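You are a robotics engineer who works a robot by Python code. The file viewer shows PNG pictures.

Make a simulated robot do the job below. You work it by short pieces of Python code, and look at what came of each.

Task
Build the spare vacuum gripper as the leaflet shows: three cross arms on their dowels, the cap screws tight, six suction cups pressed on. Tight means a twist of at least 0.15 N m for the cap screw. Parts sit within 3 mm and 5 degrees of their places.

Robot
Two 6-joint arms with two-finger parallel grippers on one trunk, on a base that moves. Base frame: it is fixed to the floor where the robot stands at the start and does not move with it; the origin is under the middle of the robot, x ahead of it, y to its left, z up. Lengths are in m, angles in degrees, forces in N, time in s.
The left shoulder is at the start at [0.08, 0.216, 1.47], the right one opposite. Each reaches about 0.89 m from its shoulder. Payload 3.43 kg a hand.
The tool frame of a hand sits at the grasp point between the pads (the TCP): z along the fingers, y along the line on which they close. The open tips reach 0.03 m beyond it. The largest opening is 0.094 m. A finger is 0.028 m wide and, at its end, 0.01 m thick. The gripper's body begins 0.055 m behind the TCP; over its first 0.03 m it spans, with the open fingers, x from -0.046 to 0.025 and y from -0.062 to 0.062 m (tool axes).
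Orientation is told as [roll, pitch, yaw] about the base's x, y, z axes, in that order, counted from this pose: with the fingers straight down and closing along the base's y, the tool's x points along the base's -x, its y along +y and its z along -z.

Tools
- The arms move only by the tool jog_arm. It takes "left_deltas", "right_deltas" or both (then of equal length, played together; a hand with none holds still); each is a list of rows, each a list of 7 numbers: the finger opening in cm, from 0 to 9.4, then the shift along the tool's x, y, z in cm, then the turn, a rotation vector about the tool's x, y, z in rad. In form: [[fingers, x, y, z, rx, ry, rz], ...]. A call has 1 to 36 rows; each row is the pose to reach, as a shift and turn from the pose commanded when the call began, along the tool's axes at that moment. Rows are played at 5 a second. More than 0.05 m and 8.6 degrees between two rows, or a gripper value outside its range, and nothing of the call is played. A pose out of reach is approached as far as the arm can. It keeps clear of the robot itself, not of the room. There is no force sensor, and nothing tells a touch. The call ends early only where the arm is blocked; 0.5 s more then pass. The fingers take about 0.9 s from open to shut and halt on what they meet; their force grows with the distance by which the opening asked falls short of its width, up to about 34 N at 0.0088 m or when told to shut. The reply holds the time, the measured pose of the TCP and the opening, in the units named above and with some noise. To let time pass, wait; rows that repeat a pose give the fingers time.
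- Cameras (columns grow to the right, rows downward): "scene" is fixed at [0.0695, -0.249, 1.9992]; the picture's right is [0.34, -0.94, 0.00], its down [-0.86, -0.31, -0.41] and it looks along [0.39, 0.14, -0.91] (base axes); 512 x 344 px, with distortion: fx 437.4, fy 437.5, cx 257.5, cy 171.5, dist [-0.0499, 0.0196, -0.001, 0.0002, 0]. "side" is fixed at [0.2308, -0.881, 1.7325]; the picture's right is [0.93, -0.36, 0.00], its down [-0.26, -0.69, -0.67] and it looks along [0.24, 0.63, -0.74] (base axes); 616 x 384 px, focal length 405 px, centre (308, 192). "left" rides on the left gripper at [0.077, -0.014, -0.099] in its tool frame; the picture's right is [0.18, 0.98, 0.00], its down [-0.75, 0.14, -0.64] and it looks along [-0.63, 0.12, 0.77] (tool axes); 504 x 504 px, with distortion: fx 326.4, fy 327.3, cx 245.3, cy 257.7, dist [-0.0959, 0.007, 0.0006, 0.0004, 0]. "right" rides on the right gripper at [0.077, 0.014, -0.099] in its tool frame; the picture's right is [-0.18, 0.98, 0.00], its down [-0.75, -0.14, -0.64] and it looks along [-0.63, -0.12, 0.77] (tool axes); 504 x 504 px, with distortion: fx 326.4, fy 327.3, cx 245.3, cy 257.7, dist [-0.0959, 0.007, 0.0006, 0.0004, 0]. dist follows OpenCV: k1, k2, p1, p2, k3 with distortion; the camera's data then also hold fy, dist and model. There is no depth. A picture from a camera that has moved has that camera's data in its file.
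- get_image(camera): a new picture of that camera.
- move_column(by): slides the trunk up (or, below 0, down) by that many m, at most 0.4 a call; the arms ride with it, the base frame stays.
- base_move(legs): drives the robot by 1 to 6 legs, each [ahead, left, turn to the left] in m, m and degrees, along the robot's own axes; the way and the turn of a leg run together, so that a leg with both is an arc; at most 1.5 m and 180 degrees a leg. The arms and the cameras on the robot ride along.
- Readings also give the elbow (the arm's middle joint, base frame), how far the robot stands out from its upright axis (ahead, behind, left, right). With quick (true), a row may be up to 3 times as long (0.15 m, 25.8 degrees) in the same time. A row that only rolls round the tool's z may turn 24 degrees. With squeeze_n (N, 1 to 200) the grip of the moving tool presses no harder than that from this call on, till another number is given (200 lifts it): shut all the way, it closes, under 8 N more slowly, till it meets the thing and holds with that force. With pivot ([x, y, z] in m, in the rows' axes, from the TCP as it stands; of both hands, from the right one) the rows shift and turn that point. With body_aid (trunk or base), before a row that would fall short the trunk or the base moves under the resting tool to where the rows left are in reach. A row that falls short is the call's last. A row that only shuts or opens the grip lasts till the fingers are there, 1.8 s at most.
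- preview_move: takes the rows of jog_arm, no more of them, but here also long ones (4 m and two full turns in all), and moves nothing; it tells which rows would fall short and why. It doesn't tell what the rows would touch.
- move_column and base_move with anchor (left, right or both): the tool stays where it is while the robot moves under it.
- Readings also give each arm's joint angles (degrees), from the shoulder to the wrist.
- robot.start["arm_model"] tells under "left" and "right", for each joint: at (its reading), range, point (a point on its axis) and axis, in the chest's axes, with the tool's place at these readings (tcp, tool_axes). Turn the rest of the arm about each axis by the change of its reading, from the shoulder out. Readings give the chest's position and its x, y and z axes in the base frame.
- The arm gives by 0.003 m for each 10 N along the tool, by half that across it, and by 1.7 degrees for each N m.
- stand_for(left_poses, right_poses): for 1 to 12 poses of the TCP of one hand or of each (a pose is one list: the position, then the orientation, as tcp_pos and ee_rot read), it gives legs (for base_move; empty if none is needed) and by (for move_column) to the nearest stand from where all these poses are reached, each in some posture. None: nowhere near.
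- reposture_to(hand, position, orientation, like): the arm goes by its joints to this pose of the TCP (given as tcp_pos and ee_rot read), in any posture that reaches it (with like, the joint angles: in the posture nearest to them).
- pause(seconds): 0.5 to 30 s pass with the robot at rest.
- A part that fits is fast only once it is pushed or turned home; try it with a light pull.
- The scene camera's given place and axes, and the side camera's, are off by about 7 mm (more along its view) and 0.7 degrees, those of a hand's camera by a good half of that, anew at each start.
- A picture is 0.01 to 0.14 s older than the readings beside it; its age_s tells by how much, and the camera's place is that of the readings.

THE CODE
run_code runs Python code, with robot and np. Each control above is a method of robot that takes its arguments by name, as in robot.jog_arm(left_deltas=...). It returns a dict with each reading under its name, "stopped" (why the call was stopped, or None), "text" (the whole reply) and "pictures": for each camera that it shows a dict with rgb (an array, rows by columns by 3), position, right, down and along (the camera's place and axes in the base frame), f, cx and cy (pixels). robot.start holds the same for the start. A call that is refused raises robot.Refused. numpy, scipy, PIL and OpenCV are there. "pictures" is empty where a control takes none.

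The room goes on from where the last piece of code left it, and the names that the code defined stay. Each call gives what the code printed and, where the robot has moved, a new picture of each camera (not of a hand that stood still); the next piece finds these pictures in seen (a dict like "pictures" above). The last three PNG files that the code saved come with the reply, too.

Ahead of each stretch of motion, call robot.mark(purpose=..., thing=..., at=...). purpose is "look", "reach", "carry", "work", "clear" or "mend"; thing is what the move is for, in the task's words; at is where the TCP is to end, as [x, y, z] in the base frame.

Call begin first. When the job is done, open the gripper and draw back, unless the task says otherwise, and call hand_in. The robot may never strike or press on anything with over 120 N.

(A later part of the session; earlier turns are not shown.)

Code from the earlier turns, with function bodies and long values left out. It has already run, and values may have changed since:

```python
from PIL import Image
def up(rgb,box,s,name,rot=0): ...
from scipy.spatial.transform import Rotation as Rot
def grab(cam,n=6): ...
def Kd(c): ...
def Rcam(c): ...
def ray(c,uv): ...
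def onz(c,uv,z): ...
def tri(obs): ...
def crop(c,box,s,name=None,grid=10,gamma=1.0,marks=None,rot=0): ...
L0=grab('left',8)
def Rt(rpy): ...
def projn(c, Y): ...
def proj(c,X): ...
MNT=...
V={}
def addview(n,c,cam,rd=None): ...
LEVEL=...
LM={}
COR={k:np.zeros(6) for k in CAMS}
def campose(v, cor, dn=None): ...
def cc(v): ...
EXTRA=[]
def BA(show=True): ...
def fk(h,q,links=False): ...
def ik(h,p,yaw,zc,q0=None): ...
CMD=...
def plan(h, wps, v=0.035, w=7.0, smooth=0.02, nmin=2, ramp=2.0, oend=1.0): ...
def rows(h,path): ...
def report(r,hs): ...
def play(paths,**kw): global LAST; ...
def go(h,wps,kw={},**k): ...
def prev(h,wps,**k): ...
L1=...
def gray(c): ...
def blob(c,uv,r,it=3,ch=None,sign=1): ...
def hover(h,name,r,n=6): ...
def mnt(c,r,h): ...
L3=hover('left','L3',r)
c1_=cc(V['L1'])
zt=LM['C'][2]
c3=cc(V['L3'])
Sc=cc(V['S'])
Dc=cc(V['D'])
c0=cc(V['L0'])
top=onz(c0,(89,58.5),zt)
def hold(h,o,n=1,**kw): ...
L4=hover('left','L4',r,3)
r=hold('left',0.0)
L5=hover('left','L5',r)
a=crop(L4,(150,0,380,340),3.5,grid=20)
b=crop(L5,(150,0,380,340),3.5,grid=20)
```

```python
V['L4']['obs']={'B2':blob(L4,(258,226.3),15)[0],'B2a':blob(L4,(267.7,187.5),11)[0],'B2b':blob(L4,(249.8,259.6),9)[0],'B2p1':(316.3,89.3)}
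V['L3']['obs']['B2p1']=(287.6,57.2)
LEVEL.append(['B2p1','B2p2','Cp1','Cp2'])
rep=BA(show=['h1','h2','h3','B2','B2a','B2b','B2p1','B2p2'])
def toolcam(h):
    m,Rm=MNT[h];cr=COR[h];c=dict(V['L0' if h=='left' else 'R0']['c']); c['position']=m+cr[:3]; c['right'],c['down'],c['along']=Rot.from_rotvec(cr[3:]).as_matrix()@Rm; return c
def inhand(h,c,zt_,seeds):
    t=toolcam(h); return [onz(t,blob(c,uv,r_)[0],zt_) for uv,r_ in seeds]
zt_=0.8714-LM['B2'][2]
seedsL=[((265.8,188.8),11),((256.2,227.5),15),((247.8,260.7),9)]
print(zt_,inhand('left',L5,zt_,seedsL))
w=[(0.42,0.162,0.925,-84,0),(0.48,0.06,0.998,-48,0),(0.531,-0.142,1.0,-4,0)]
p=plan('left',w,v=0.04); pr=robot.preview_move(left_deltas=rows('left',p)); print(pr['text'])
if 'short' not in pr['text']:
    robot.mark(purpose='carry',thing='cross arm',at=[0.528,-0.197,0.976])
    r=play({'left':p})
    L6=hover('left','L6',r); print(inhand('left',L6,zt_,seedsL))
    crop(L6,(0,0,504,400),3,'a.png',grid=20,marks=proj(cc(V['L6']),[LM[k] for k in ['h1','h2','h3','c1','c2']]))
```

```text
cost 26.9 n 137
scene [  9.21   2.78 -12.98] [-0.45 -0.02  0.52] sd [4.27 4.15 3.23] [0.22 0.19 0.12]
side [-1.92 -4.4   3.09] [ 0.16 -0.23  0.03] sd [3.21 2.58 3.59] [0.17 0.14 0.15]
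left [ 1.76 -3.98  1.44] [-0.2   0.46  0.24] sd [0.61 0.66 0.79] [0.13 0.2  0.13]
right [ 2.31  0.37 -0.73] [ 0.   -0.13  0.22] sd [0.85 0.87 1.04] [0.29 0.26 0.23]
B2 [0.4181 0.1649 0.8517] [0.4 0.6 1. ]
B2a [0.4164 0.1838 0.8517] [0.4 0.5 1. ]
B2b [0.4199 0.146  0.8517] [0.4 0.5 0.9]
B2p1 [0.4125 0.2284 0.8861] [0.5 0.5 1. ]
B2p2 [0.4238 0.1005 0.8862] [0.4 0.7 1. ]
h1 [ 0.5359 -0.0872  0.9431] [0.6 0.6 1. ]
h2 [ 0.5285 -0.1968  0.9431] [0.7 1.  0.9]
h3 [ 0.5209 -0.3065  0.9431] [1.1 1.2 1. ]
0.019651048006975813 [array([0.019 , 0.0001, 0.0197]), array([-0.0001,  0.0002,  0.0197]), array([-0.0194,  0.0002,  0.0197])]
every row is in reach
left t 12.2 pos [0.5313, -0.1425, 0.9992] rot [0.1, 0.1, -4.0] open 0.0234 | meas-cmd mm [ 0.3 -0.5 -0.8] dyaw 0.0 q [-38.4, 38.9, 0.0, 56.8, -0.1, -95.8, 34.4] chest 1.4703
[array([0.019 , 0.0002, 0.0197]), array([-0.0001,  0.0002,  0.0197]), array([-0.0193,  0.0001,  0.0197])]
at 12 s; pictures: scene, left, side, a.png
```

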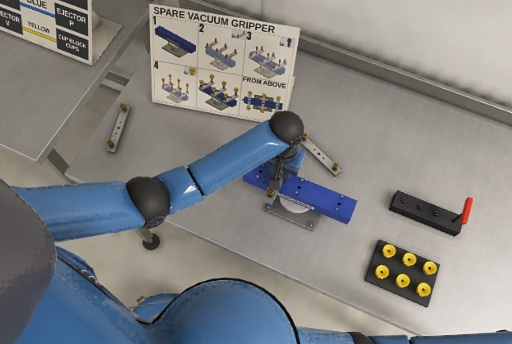

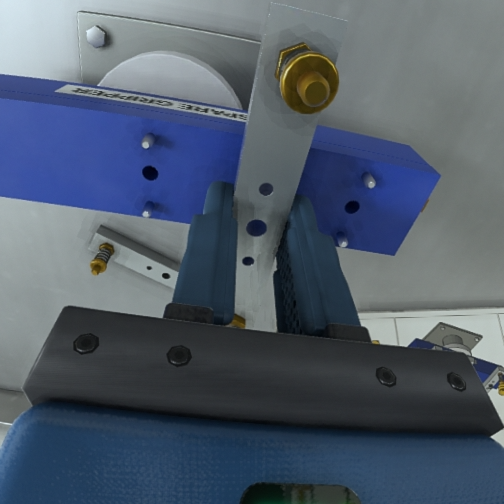

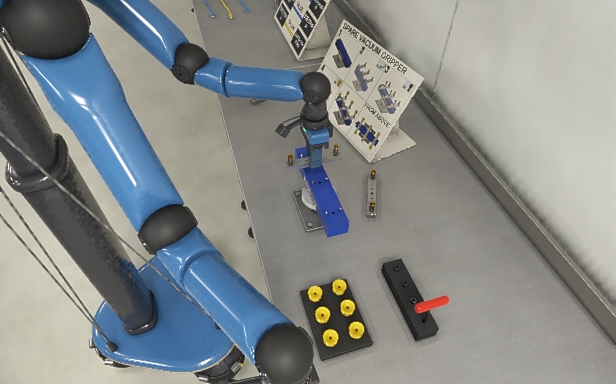

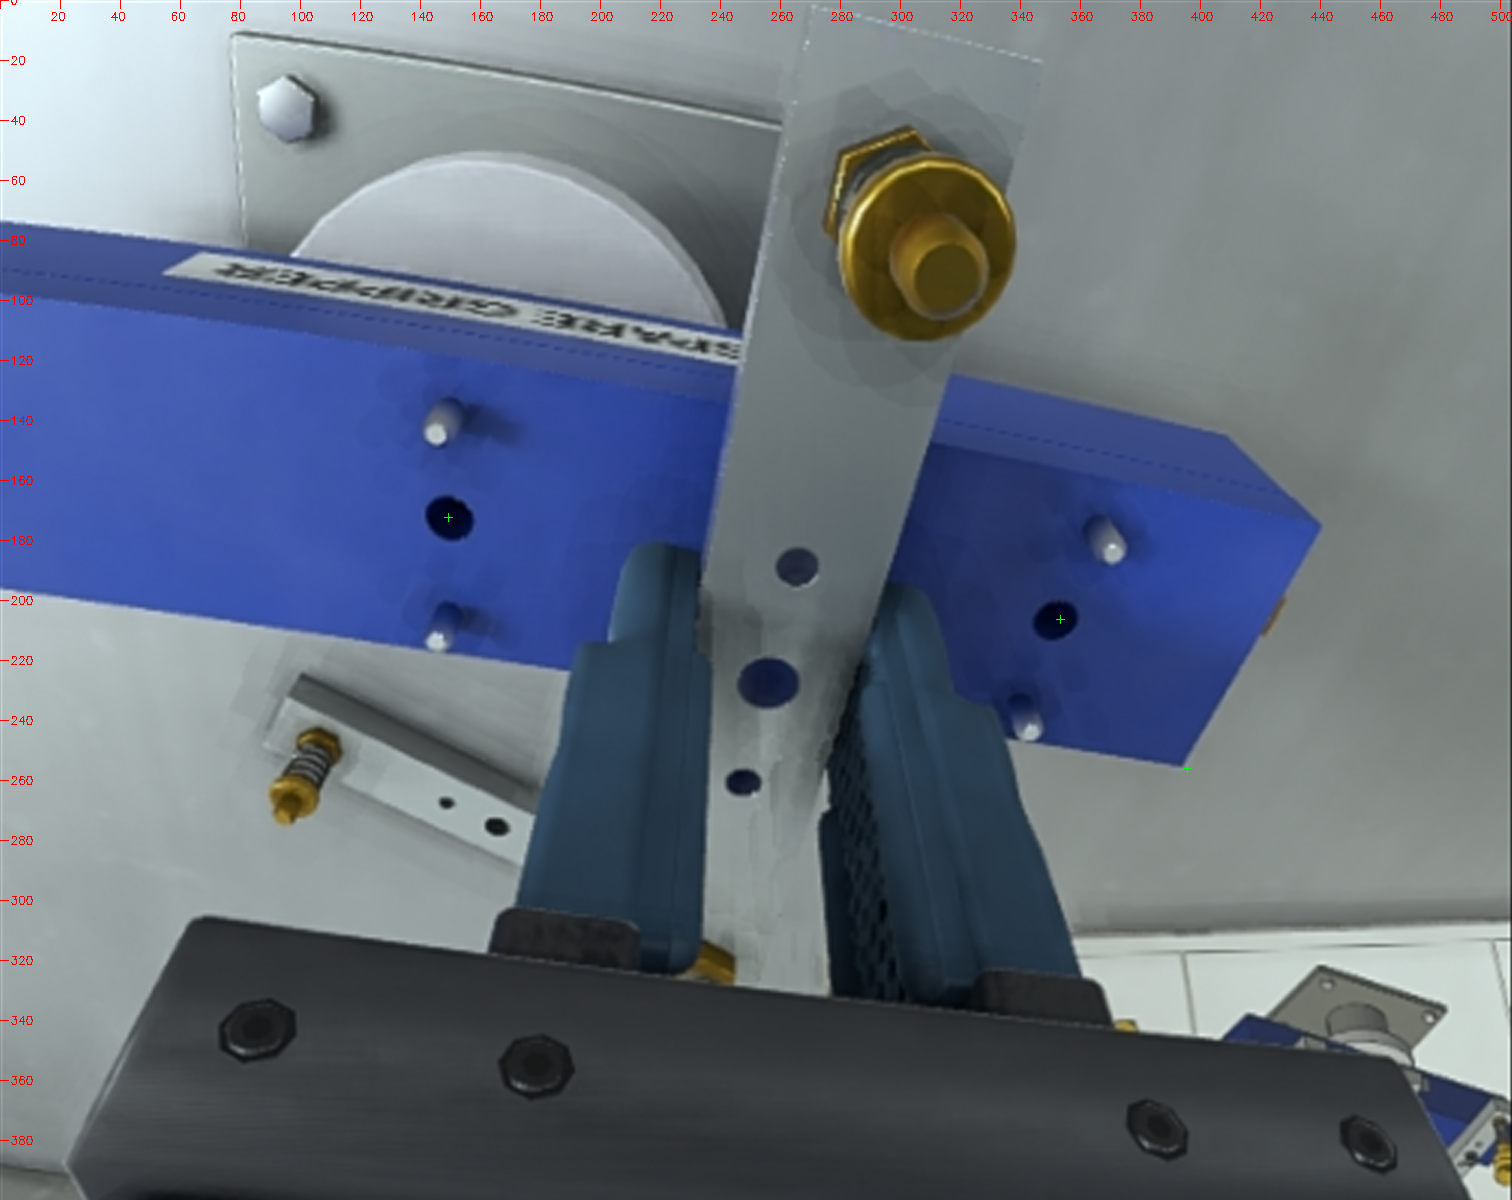

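```python
def bright(c,uv,r): return blob(c,uv,r,sign=-1,ch=0)[0]
V['L6']['obs']={'h2':blob(L6,(149.7,172.5),12,ch=2)[0],'h1':blob(L6,(351.7,206.7),11,ch=2)[0],'c1':(394.2,255.3),'C':blob(L6,(165.7,275.5),6)[0],'Cb':blob(L6,(148.8,267.5),4.5)[0],'Cp2':(94.5,271.7),
  'c0':(440.5,175.3)}
V['L1']['obs']['c0']=(187.8,107)
for k,uv in dict(d2n=(145.2,144.3),d2f=(145.7,213.8),d1n=(371.2,183.6),d1f=(344.2,243.8)).items(): V['L6']['obs'][k]=bright(L6,uv,5)
for k,uv in dict(d2n=(10.5,217.7),d2f=(48.2,255.5),d1n=(134.2,154.6)).items(): V['L1']['obs'][k]=bright(L1,uv,4.5)
LEVEL[0].append('c0');LEVEL.append(['d1n','d1f','d2n','d2f','d3n','d3f'])
rep=BA(show=['h1','h2','h3','d1n','d2n','d2f','c0','c1','C'])
c6=cc(V['L6']); print(onz(c6,V['L6']['obs']['d1f'],LM['d2n'][2]))
for n in ['L0','L1','L2','L3','L4','L6']: print(n,np.round(V[n]['dn'][:3]*1000,2),np.round(np.degrees(V[n]['dn'][3:]),2))
print(rep['L6'])
zt_=0.8714-LM['B2'][2];print(inhand('left',L6,zt_,seedsL))
crop(L6,(120,120,180,230),10,'a.png',marks=list(V['L6']['obs'].values()))
```

```text
cost 32.4 n 157
scene [  8.83   2.18 -14.5 ] [-0.51  0.    0.6 ] sd [4.21 4.02 3.03] [0.22 0.19 0.1 ]
side [-1.21 -4.43  2.06] [ 0.15 -0.22  0.11] sd [3.16 2.38 3.38] [0.16 0.14 0.14]
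left [ 1.8  -4.44  1.53] [-0.15  0.28  0.26] sd [0.57 0.49 0.78] [0.11 0.13 0.11]
right [ 2.28  0.52 -0.63] [ 0.03 -0.07  0.2 ] sd [0.84 0.84 1.03] [0.29 0.24 0.23]
C [ 0.6894 -0.2123  0.8512] [0.7 0.6 0.9]
c0 [ 0.5117 -0.0454  0.9424] [0.5 0.4 0.8]
c1 [ 0.5671 -0.0491  0.9425] [0.5 0.4 0.8]
d1n [ 0.5175 -0.086   0.9524] [0.5 0.4 0.8]
d2f [ 0.5483 -0.1978  0.9526] [0.6 0.5 0.8]
d2n [ 0.5101 -0.1952  0.9525] [0.5 0.5 0.8]
h1 [ 0.5364 -0.0873  0.9425] [0.5 0.4 0.8]
h2 [ 0.529  -0.1966  0.9425] [0.5 0.5 0.8]
h3 [ 0.5216 -0.3063  0.9425] [1.1 1.  0.8]
[ 0.5558 -0.0886  0.9525]
L0 [ 0.04 -0.26 -0.02] [-0.06  0.   -0.02]
L1 [ 0.09 -0.04 -0.16] [0.02 0.   0.03]
L2 [-0.05  0.08 -0.05] [0.   0.01 0.01]
L3 [-0.03 -0.07  0.24] [-0.01 -0.   -0.03]
L4 [-0.    0.08 -0.28] [ 0.01 -0.01  0.02]
L6 [-0.08  0.21  0.28] [ 0.03 -0.02 -0.  ]
{'h2': [-0.1, -0.0], 'h1': [0.1, -0.3], 'c1': [0.0, 0.1], 'C': [0.0, 0.2], 'Cb': [-0.0, 0.2], 'Cp2': [0.0, -0.0], 'c0': [0.2, 0.0], 'd2n': [-0.0, -0.0], 'd2f': [-0.0, -0.3], 'd1n': [0.0, 0.4]}
[array([0.0187, 0.0002, 0.0202]), array([-0.0004,  0.0003,  0.0202]), array([-0.0197,  0.0003,  0.0202])]
at 12 s; pictures: a.png
```

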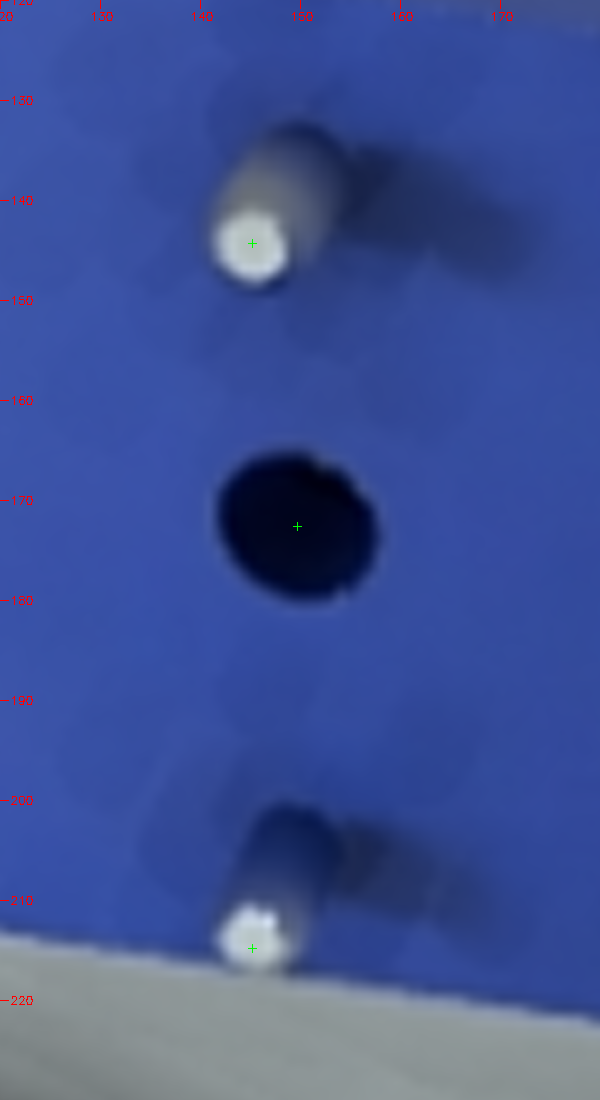

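```python
YB=-3.88
r=go('left',[(0.5286,-0.1966,1.0,YB,0),(0.5286,-0.1966,0.9905,YB,0)],v=0.022,smooth=0.006)
L7=hover('left','L7',r); H=inhand('left',L7,zt_,seedsL); v=V['L7']
for x in H: print(v['p']+v['R']@(x+[0,0,.014]))
crop(L7,(0,0,504,400),3,'a.png',grid=20,marks=proj(cc(v),[LM[k] for k in ['h1','h3','c1','c2','c0','d1n']]))
```

```text
left t 13.5 pos [0.529, -0.1974, 0.9889] rot [0.1, 0.0, -4.0] open 0.0234 | meas-cmd mm [ 0.4 -0.8 -1.6] dyaw -0.12 q [-42.6, 48.6, 0.0, 36.8, -0.1, -85.5, 38.5] chest 1.4703
[ 0.5103 -0.1958  0.9547]
[ 0.5295 -0.1971  0.9547]
[ 0.5487 -0.1985  0.9547]
at 14 s; pictures: scene, left, side, a.png
```

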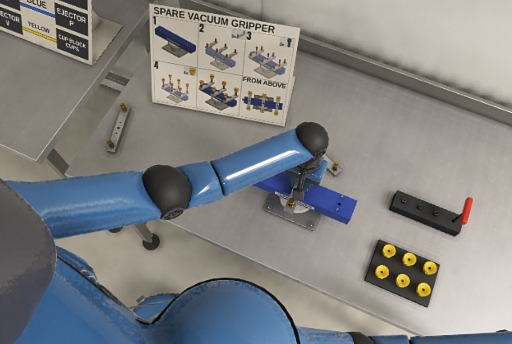

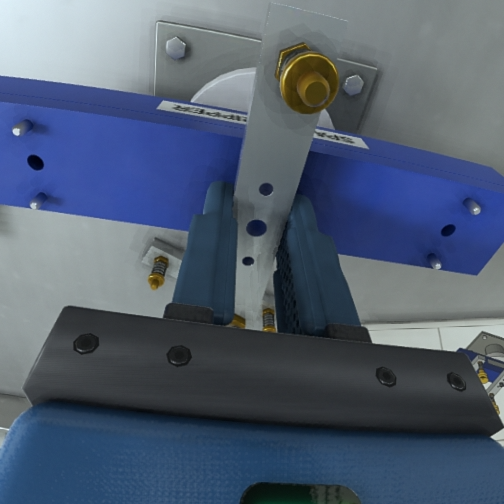

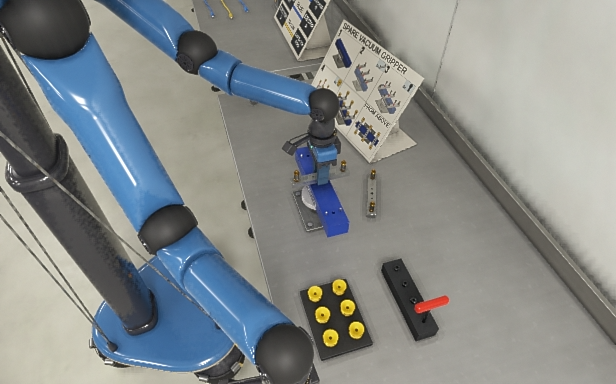

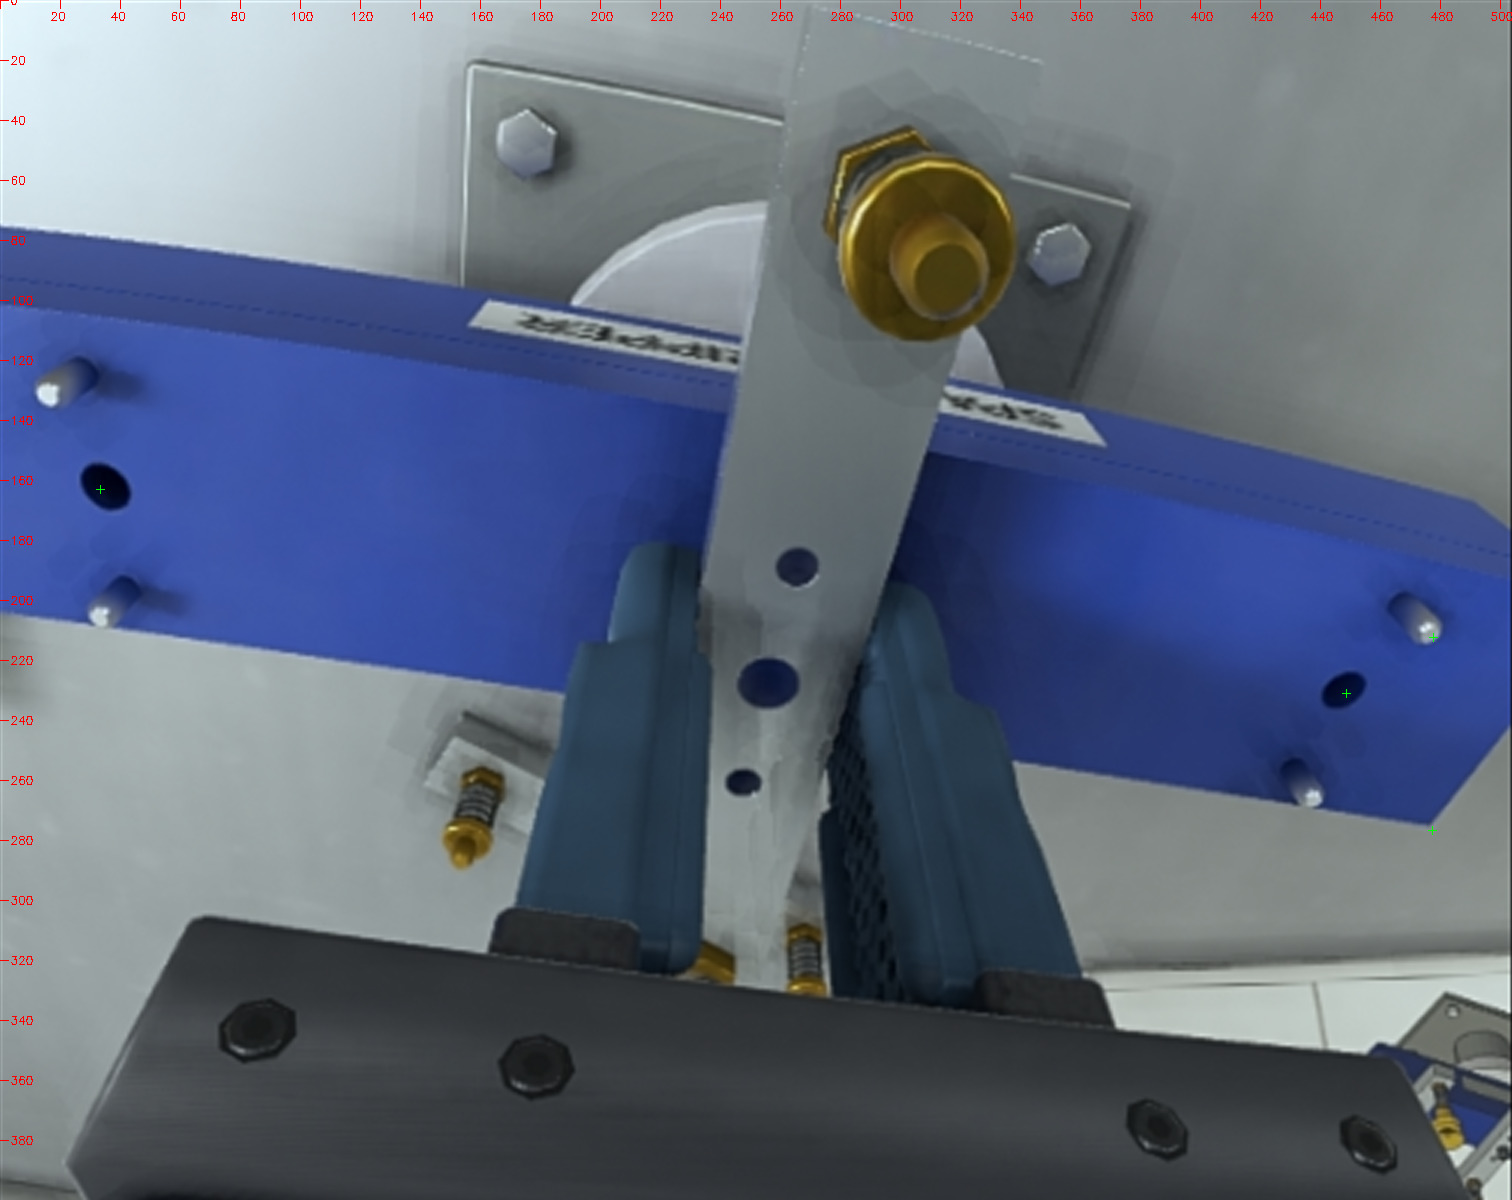

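```python
V['L7']['obs']={'h3':blob(L7,(35.2,162),13,ch=2)[0],'h1':blob(L7,(447.8,229.8),11,ch=2)[0],'c1':(477,274.7),'Cp2':(153.4,286)}
for k,uv in dict(d3n=(15.7,131),d3f=(33,205),d1n=(476.7,209.5),d1f=(438.2,265.6)).items(): V['L7']['obs'][k]=bright(L7,uv,5)
def bodycon(lm,cor,dn):
    r=[(lm['h1']+lm['h3'])/2-lm['h2']]
    for i in '123':
        if 'd'+i+'n' in lm and 'd'+i+'f' in lm: r.append(((lm['d'+i+'n']+lm['d'+i+'f'])/2-lm['h'+i])[:2])
    return np.concatenate(r)/0.0001
EXTRA[:]=[bodycon]
rep=BA(show=['h1','h2','h3','d1n','d1f','d2n','d2f','C'])
print(rep['L7'])
def tpose(v):
    dn=v.get('dn',np.zeros(6)); return v['p']+dn[:3],Rot.from_rotvec(dn[3:]).as_matrix()@v['R']
for n in ['L4','L6','L7']: print(n,np.round(V[n]['dn'][:3]*1000,2),np.round(np.degrees(V[n]['dn'][3:]),2))
zt_=0.8714-LM['B2'][2]; H=inhand('left',L7,zt_,seedsL); p7,R7=tpose(V['L7'])
for x,k in zip(H,['d2n','h2','d2f']): print(x,p7+R7@(x+[0,0,.014]),np.round((p7+R7@(x+[0,0,.014])-LM[k])*1000,2))
```

```text
cost 39.3 n 176
scene [  9.04   2.38 -15.  ] [-0.51 -0.    0.59] sd [4.11 3.93 2.95] [0.21 0.18 0.1 ]
side [-1.19 -4.14  1.54] [ 0.14 -0.22  0.1 ] sd [3.03 2.26 3.33] [0.16 0.14 0.13]
left [ 1.86 -4.54  1.4 ] [-0.15  0.26  0.19] sd [0.56 0.46 0.78] [0.11 0.12 0.09]
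right [ 2.24  0.49 -0.67] [ 0.   -0.08  0.22] sd [0.84 0.83 1.02] [0.29 0.23 0.23]
C [ 0.6892 -0.2123  0.851 ] [0.7 0.6 0.9]
d1f [ 0.5556 -0.0886  0.9521] [0.5 0.4 0.8]
d1n [ 0.5174 -0.0861  0.952 ] [0.4 0.4 0.8]
d2f [ 0.5481 -0.1979  0.9522] [0.5 0.4 0.8]
d2n [ 0.5099 -0.1953  0.9521] [0.5 0.4 0.8]
h1 [ 0.5364 -0.0873  0.9422] [0.4 0.4 0.8]
h2 [ 0.529  -0.1966  0.9422] [0.5 0.4 0.8]
h3 [ 0.5215 -0.3059  0.9421] [0.6 0.5 0.8]
{'h3': [-0.1, -0.0], 'h1': [0.0, -0.4], 'c1': [-0.2, 0.2], 'Cp2': [0.0, 0.1], 'd1n': [0.3, 0.3], 'd1f': [-0.0, 0.2]}
L4 [ 0.01  0.13 -0.35] [ 0.01 -0.01  0.02]
L6 [-0.21  0.15 -0.03] [ 0.02 -0.02  0.02]
L7 [0.19 0.04 0.62] [ 0.02 -0.01 -0.03]
[0.0187 0.0003 0.0203] [ 0.5106 -0.1957  0.9552] [ 0.71 -0.4   3.05]
[-0.0006  0.0003  0.0203] [ 0.5298 -0.197   0.9552] [ 0.82 -0.39 13.04]
[-0.0199  0.0002  0.0203] [ 0.5491 -0.1984  0.9552] [ 0.94 -0.5   3.02]
at 14 s; pictures: none, as the robot has not moved
```

```python
for n in ['L2','L3','L4']:
    c=cc(V[n]); print(n,rep[n]); print({k:onz(c,uv,LM['B2'][2]) for k,uv in V[n]['obs'].items() if k in('B2','B2a','B2b')})
for c in (L4,L5,L7): print([blob(c,uv,r_) for uv,r_ in (seedsL if c is not L4 else [((267.7,187.5),11),((258,226.3),15),((249.8,259.6),9)])])
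a=crop(L3,(235,130,275,220),10,marks=list(V['L3']['obs'].values()));b=crop(L4,(235,178,285,268),10,marks=list(V['L4']['obs'].values()));c_=crop(L7,(235,178,285,268),10,marks=[blob(L7,uv,r_)[0] for uv,r_ in seedsL])
Image.fromarray(np.hstack([a,b,c_])).save('a.png')
```

```text
L2 {'B2b': [-0.4, 0.0], 'B2p2': [0.4, -0.0], 'B2e': [-0.0, -0.0]}
{'B2b': array([0.4202, 0.1458, 0.8511])}
L3 {'B2': [-0.1, 0.1], 'B2a': [-0.0, -0.0], 'B2b': [0.1, 0.2], 'B2p2': [-0.6, -0.0], 'B2e': [0.0, 0.0], 'B2p1': [0.2, -0.1]}
{'B2': array([0.4181, 0.1648, 0.8511]), 'B2a': array([0.4164, 0.1836, 0.8511]), 'B2b': array([0.4199, 0.1459, 0.8511])}
L4 {'B2': [0.1, -0.1], 'B2a': [-0.0, 0.0], 'B2b': [0.3, -0.3], 'B2p1': [-0.2, 0.1]}
{'B2': array([0.4181, 0.1646, 0.8511]), 'B2a': array([0.4164, 0.1837, 0.8511]), 'B2b': array([0.4199, 0.1455, 0.8511])}
[((np.float64(267.57), np.float64(187.62)), np.float32(6.7308526)), ((np.float64(257.96), np.float64(226.43)), np.float32(9.258022)), ((np.float64(249.75), np.float64(259.63)), np.float32(5.1229057))]
[((np.float64(265.29), np.float64(188.63)), np.float32(6.796467)), ((np.float64(255.9), np.float64(227.52)), np.float32(9.255421)), ((np.float64(247.69), np.float64(260.67)), np.float32(5.1123967))]
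[((np.float64(265.57), np.float64(188.71)), np.float32(6.5457196)), ((np.float64(255.98), np.float64(227.54)), np.float32(9.1139965)), ((np.float64(247.58), np.float64(260.61)), np.float32(5.066656))]
at 14 s; pictures: a.png
```

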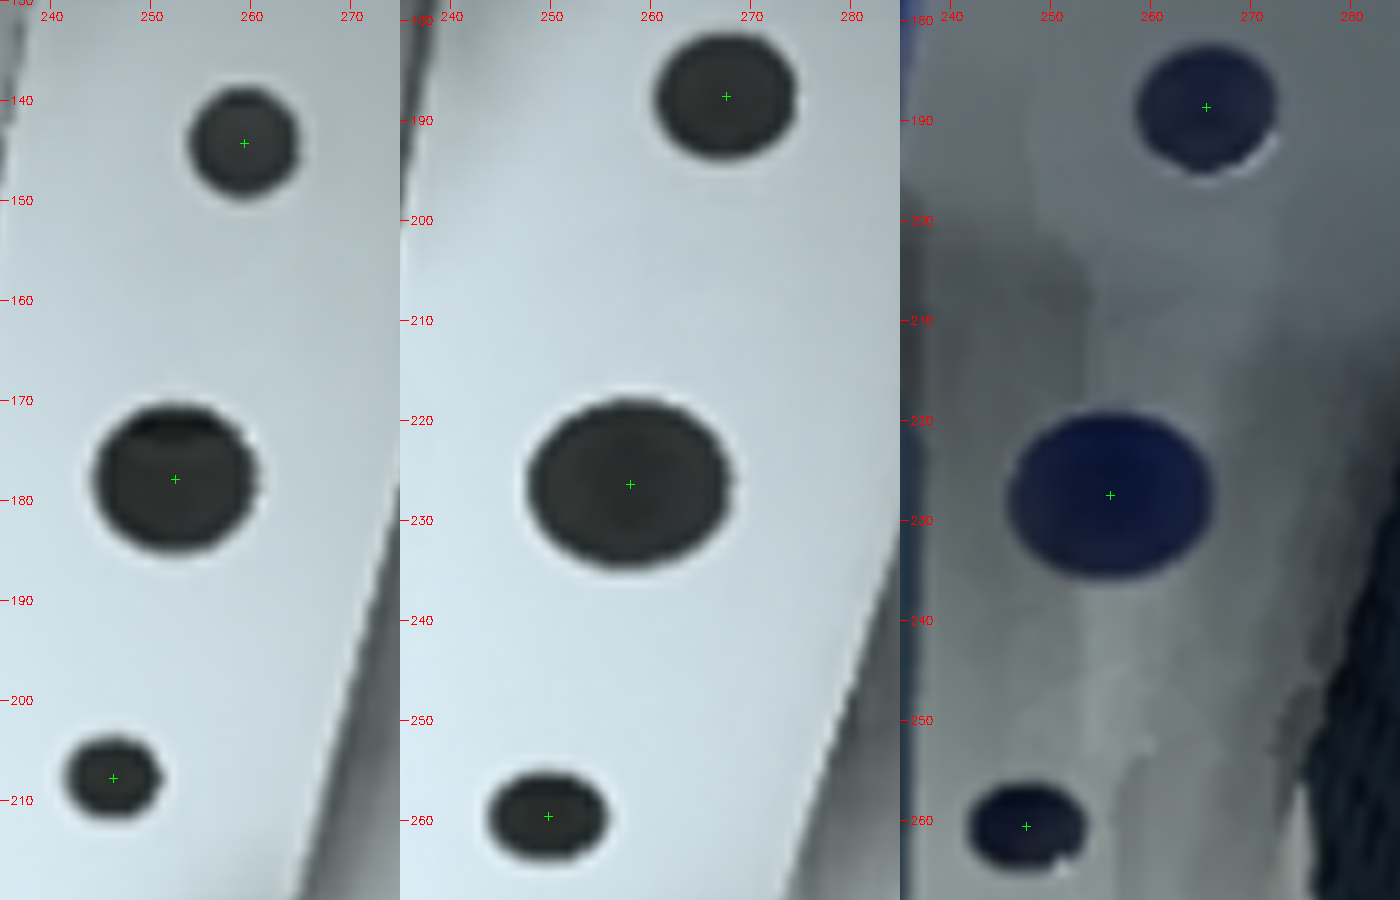

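```python
robot.mark(purpose='carry',thing='cross arm',at=[0.529,-0.197,0.9765])
c=CMD['left']; x,y=c['p'][0]-0.0006,c['p'][1]+0.0004
r=play({'left':[np.array([x,y,z,YB+.1,0]) for z in (0.9895,0.9875,0.985,0.9825)]})
L8=hover('left','L8',r,3); print(inhand('left',L8,zt_,seedsL))
```

```text
left t 14.7 pos [0.529, -0.1962, 0.9828] rot [0.0, -0.1, -3.7] open 0.0234 | meas-cmd mm [ 1.  -0.   0.3] dyaw 0.08 q [-42.6, 48.6, 0.0, 35.5, -0.1, -83.9, 39.0] chest 1.4703
[array([0.0187, 0.0003, 0.0203]), array([-0.0006,  0.0003,  0.0203]), array([-0.0199,  0.0003,  0.0203])]
at 15 s; pictures: scene, left, side
```

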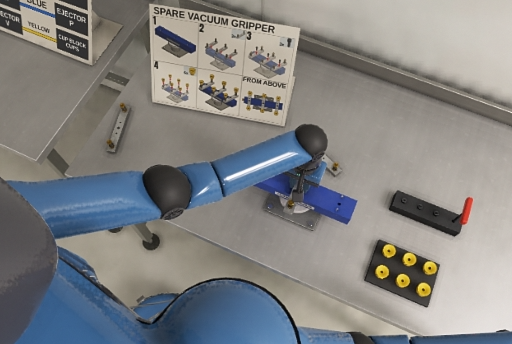

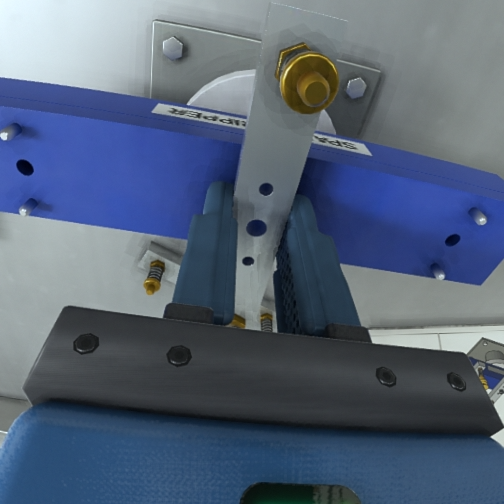

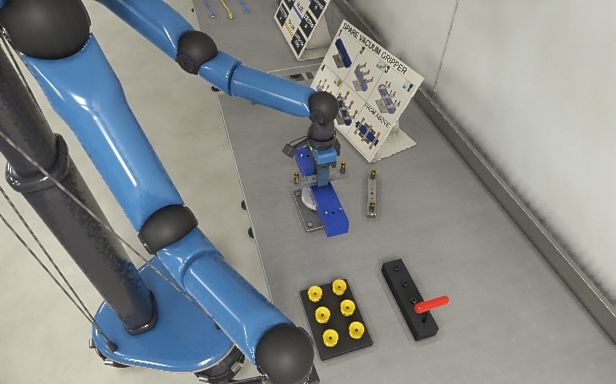

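```python
robot.mark(purpose='work',thing='cross arm',at=[0.529,-0.1966,0.9765])
x+=0.0003
r=play({'left':[np.array([x,y,z,YB+.05,0]) for z in (0.980,0.9772,0.9748,0.973)]})
L9=hover('left','L9',r,4); print(inhand('left',L9,zt_,seedsL))
crop(L9,(150,100,380,300),5,'a.png',grid=20)
```

```text
left t 15.7 pos [0.5288, -0.1956, 0.9754] rot [0.0, 0.1, -3.7] open 0.0234 | meas-cmd mm [0.5 0.6 2.4] dyaw 0.13 q [-42.5, 50.1, 0.0, 31.1, 0.0, -81.3, 38.9] chest 1.4694
[array([0.0187, 0.0002, 0.0203]), array([-0.0006,  0.0003,  0.0203]), array([-0.0199,  0.0002,  0.0203])]
at 16 s; pictures: scene, left, side, a.png
```

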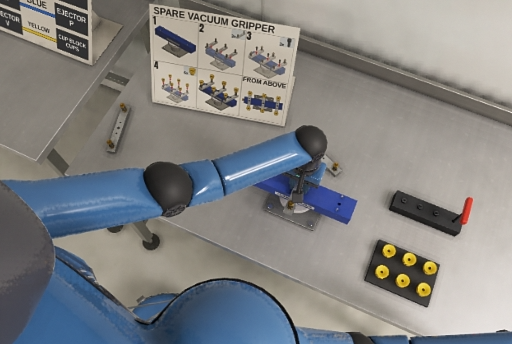

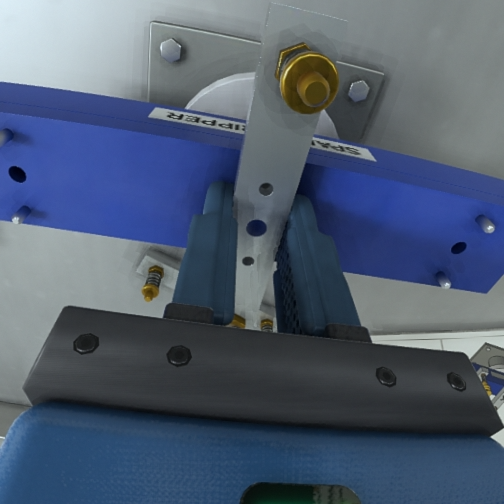

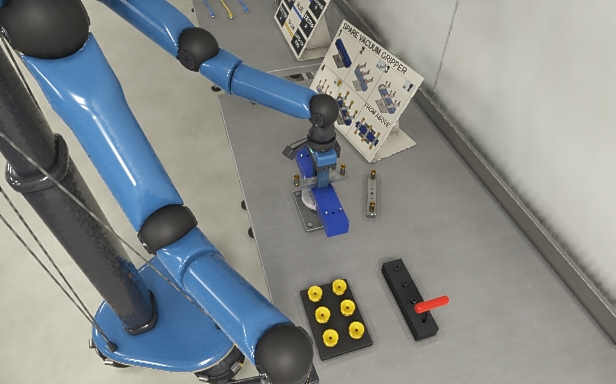

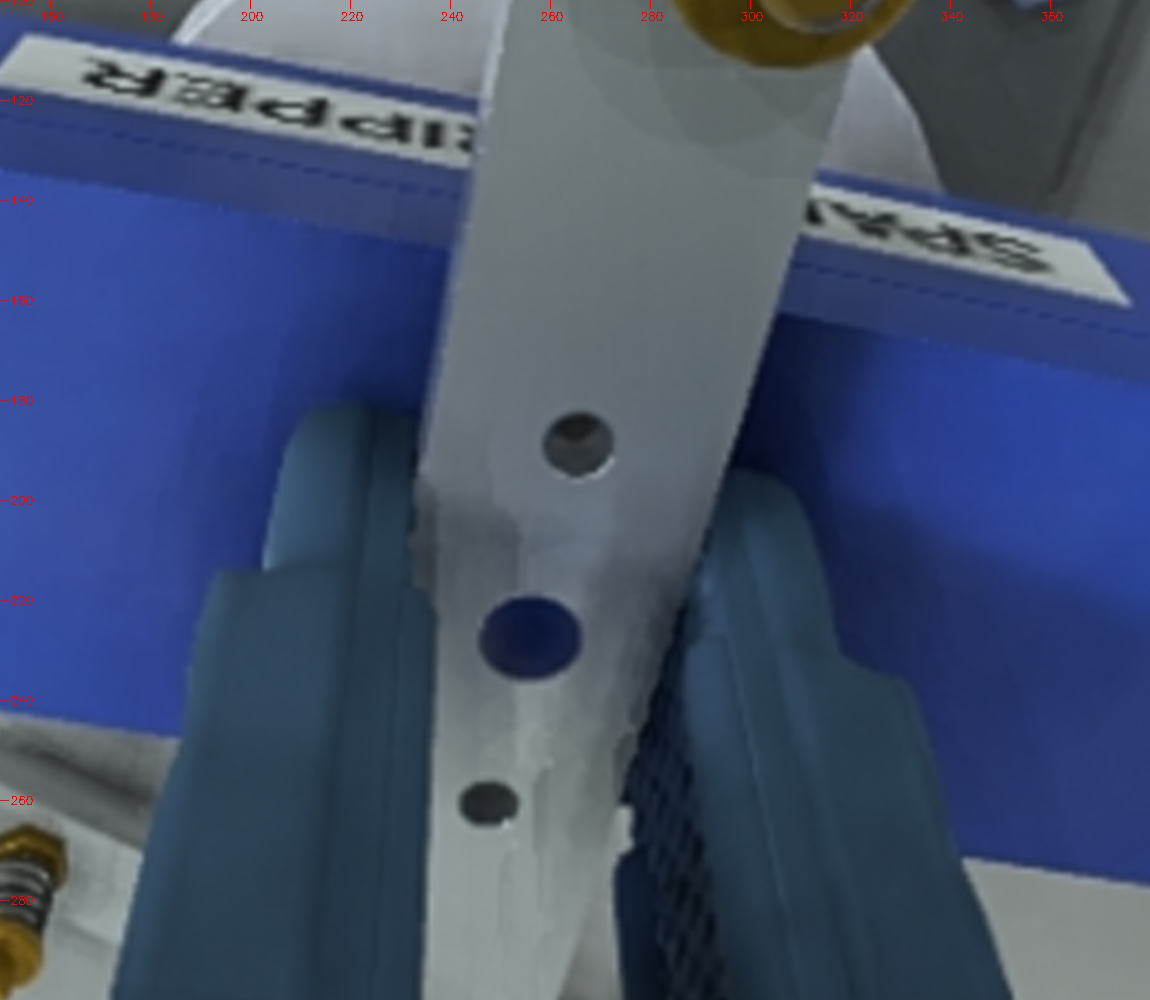

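```python
V['L9']['obs']={'h3':blob(L9,(17,174),13,ch=2)[0],'h1':blob(L9,(458,247),11,ch=2)[0],'d1n':bright(L9,(489,227),6),'d1f':bright(L9,(447,283),6),'d3f':bright(L9,(15,219),6),'Cp2':(147.5,298)}
V['L9']['obs'].pop('Cp2'); V['L9']['sp']=0.002;V['L9']['sr']=np.radians(.2)
rep=BA(show=['h2','A','d3f']); print(rep['L9'],V['L9']['dn'][:3]*1000,np.degrees(V['L9']['dn'][3:]))
p9,R9=tpose(V['L9'])
for x_,k in zip(inhand('left',L9,zt_,seedsL),['d2n','h2','d2f']): print(np.round((p9+R9@(x_+[0,0,.014])-LM[k])*1000,2))
Sc=cc(V['S']);zA=LM['B2'][2]
pa,pb=onz(Sc,(121.6,104.5),zA+.0345),onz(Sc,(108.3,141.3),zA+.0345);A_=LM['A'];yawA=np.degrees(np.arctan2(*(pa-pb)[[1,0]]));print(A_,pa,pb,yawA)
robot.mark(purpose='clear',thing='cross arm',at=[0.529,-0.19,1.005])
c=CMD['left']
r=play({'left':[np.r_[c['p'][:2],0.9755,c['yaw'],4.2]]*2})
robot.mark(purpose='reach',thing='cross arm',at=[A_[0],A_[1],0.871])
r=go('left',[(0.529,-0.195,1.012,YB,4.2),(0.535,-0.10,1.012,YB,4.2),(0.55,0.28,0.985,10,4.2),(A_[0],A_[1],0.945,yawA,4.2),(A_[0],A_[1],0.915,yawA,4.2)],v=0.045,smooth=0.012)
L10=hover('left','L10',r)
crop(L10,(100,0,400,340),4,'a.png',grid=20,marks=proj(cc(V['L10']),[A_,pa,pb]))
```

```text
cost 42.4 n 186
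scene [  9.12   2.39 -14.97] [-0.5  -0.    0.59] sd [4.11 3.93 2.95] [0.21 0.18 0.1 ]
side [-1.1  -4.09  1.62] [ 0.15 -0.21  0.1 ] sd [3.03 2.26 3.33] [0.16 0.14 0.13]
left [ 1.88 -4.57  1.42] [-0.14  0.25  0.19] sd [0.56 0.46 0.78] [0.11 0.11 0.09]
right [ 2.26  0.48 -0.68] [ 0.01 -0.09  0.22] sd [0.84 0.83 1.02] [0.29 0.23 0.23]
A [0.5609 0.3774 0.8511] [1.3 1.6 0.9]
d3f [ 0.5408 -0.3072  0.952 ] [0.7 0.6 0.8]
h2 [ 0.529  -0.1966  0.9422] [0.5 0.4 0.8]
{'h3': [0.0, -0.3], 'h1': [-0.1, -0.5], 'd1n': [0.1, 0.0], 'd1f': [0.0, 0.4], 'd3f': [0.0, 0.3]} [ 0.4804 -0.5256 -0.3501] [-0.0901 -0.0138  0.0792]
[  0.65   0.51 -11.34]
[ 0.82  0.7  -1.52]
[  0.94   0.72 -11.43]
[0.5609 0.3774 0.8511] [0.6207 0.3865 0.8856] [0.4955 0.3628 0.8856] 10.738041011462599
left t 16.4 pos [0.5282, -0.1979, 0.9753] rot [0.1, 0.0, -3.8] open 0.0422 | meas-cmd mm [-0.1 -1.7 -0.2] dyaw 0.03 q [-42.6, 49.9, 0.0, 31.6, 0.0, -81.5, 39.0] chest 1.4698
left t 20.3 pos [0.5602, 0.3785, 0.9145] rot [-0.1, 0.1, 10.9] open 0.0422 | meas-cmd mm [-0.7  1.1 -0.5] dyaw 0.16 q [18.7, 25.6, 0.0, 64.1, 0.1, -89.8, -7.9] chest 1.4698
at 20 s; pictures: scene, left, side, a.png
```

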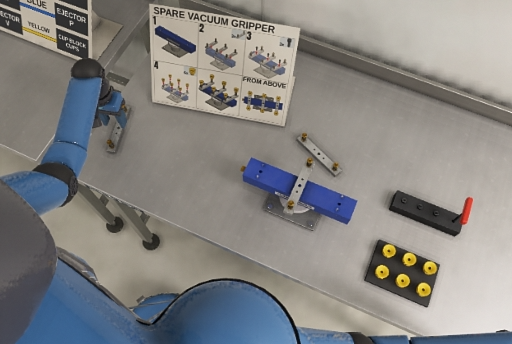

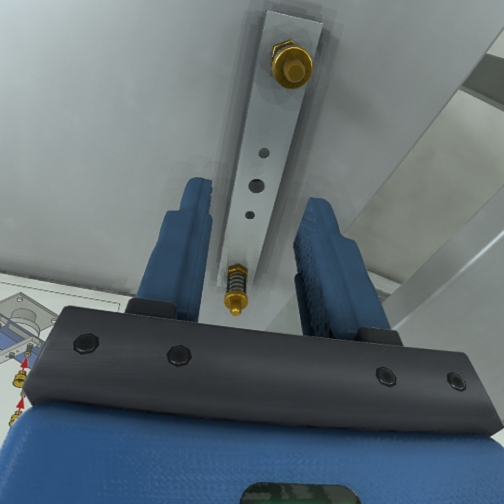

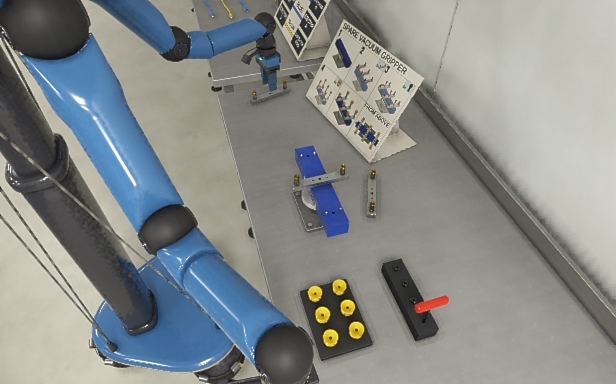

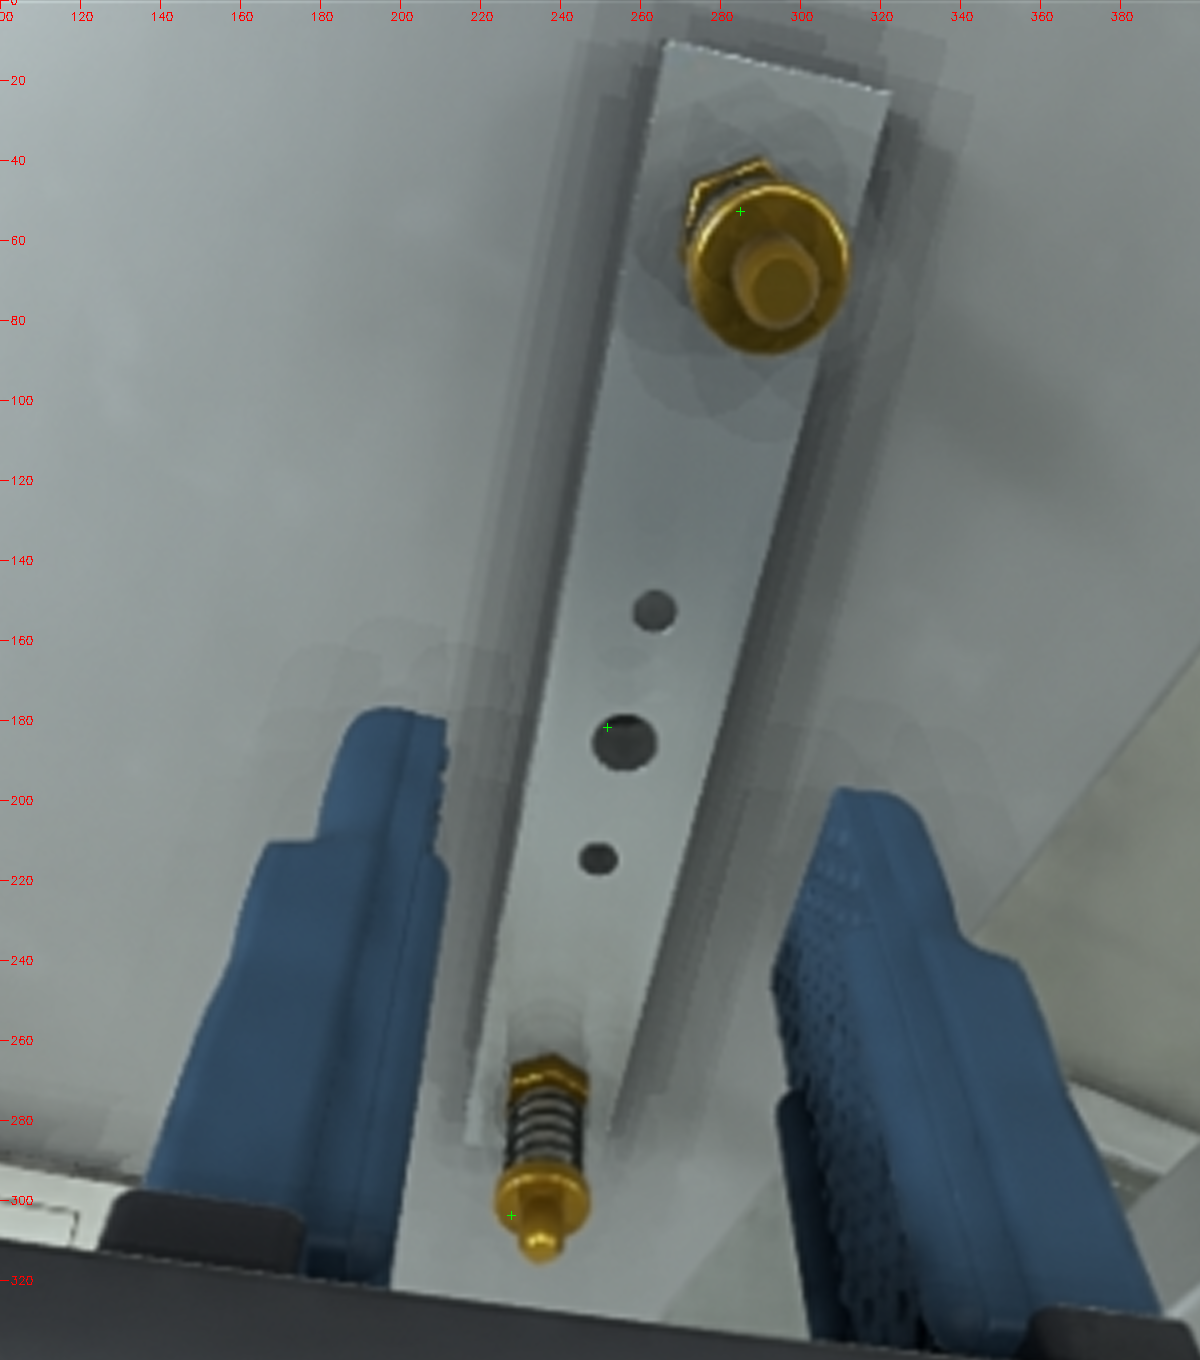

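```python
V['L10']['obs']={'A':blob(L10,(256.2,185.7),12)[0],'Aa':blob(L10,(249.6,214.7),8)[0],'Ab':blob(L10,(263.7,152.7),9)[0],'Ap1':(295,72),'Ap2':(235.2,312)}
V['S']['obs'].update(Ap1=(108.3,141.3),Ap2=(121.6,104.5)); LEVEL[6]+=['Ap1','Ap2']; print(LEVEL[6])
rep=BA(show=['A','Aa','Ab','Ap1','Ap2','h1'])
A_=LM['A'];d=LM['Ap2']-LM['Ap1'];yawA=np.degrees(np.arctan2(d[1],d[0]));print(yawA)
p10,R10=tpose(V['L10']); e=p10-CMD['left']['p']; print(e)
t=A_-e*0.7
r=go('left',[(t[0],t[1],0.90,yawA,4.0),(t[0],t[1],0.871,yawA,4.0)],v=0.02,smooth=0.005)
L11=hover('left','L11',r,3)
r=hold('left',0.0)
L12=hover('left','L12',r); print(inhand('left',L12,r['left_tcp_pos'][2]-LM['A'][2],seedsL))
a=crop(L11,(150,0,380,340),3.5,grid=20);b=crop(L12,(150,0,380,340),3.5,grid=20)
Image.fromarray(np.hstack([a,b])).save('a.png')
```

```text
['B2p1', 'B2p2', 'Cp1', 'Cp2', 'Ap1', 'Ap2']
cost 52.6 n 196
scene [  7.34  -2.9  -12.09] [-0.62  0.22  0.46] sd [3.94 3.25 2.81] [0.2  0.16 0.07]
side [-3.04 -6.21  1.35] [ 0.01 -0.24  0.04] sd [2.87 2.06 3.32] [0.15 0.13 0.13]
left [ 2.65 -4.67  0.68] [-0.07  0.28  0.17] sd [0.5  0.43 0.77] [0.1  0.11 0.09]
right [ 2.22  0.39 -0.74] [-0.03 -0.12  0.26] sd [0.84 0.83 1.02] [0.29 0.23 0.23]
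A [0.5614 0.38   0.8521] [0.5 0.5 0.9]
Aa [0.5801 0.3836 0.8522] [0.6 0.5 0.9]
Ab [0.5428 0.3764 0.8522] [0.5 0.5 0.9]
Ap1 [0.4991 0.3682 0.8866] [0.5 0.5 0.9]
Ap2 [0.625  0.3924 0.8866] [0.8 0.5 0.9]
h1 [ 0.5361 -0.0872  0.943 ] [0.4 0.4 0.8]
res S {'Ap1': [-0.4, -1.1], 'Ap2': [-0.4, -1.0]}
10.888256470884533
[-0.0008  0.0009 -0.0006]
left t 21.6 pos [0.5635, 0.3788, 0.8714] rot [-0.1, 0.2, 10.9] open 0.0401 | meas-cmd mm [ 1.5 -0.5  0.4] dyaw 0.01 q [18.8, 28.0, 0.0, 52.1, 0.1, -80.3, -7.9] chest 1.4698
left t 22.6 pos [0.5636, 0.3787, 0.871] rot [-0.2, 0.2, 10.9] open 0.0233 | meas-cmd mm [ 1.6 -0.6  0. ] dyaw 0.01 q [18.8, 28.1, 0.0, 52.0, 0.2, -80.2, -7.9] chest 1.4698
[array([ 0.0195, -0.    ,  0.0189]), array([ 0.0004, -0.0001,  0.0189]), array([-0.0188, -0.0001,  0.0189])]
at 23 s; pictures: scene, left, side, a.png
```

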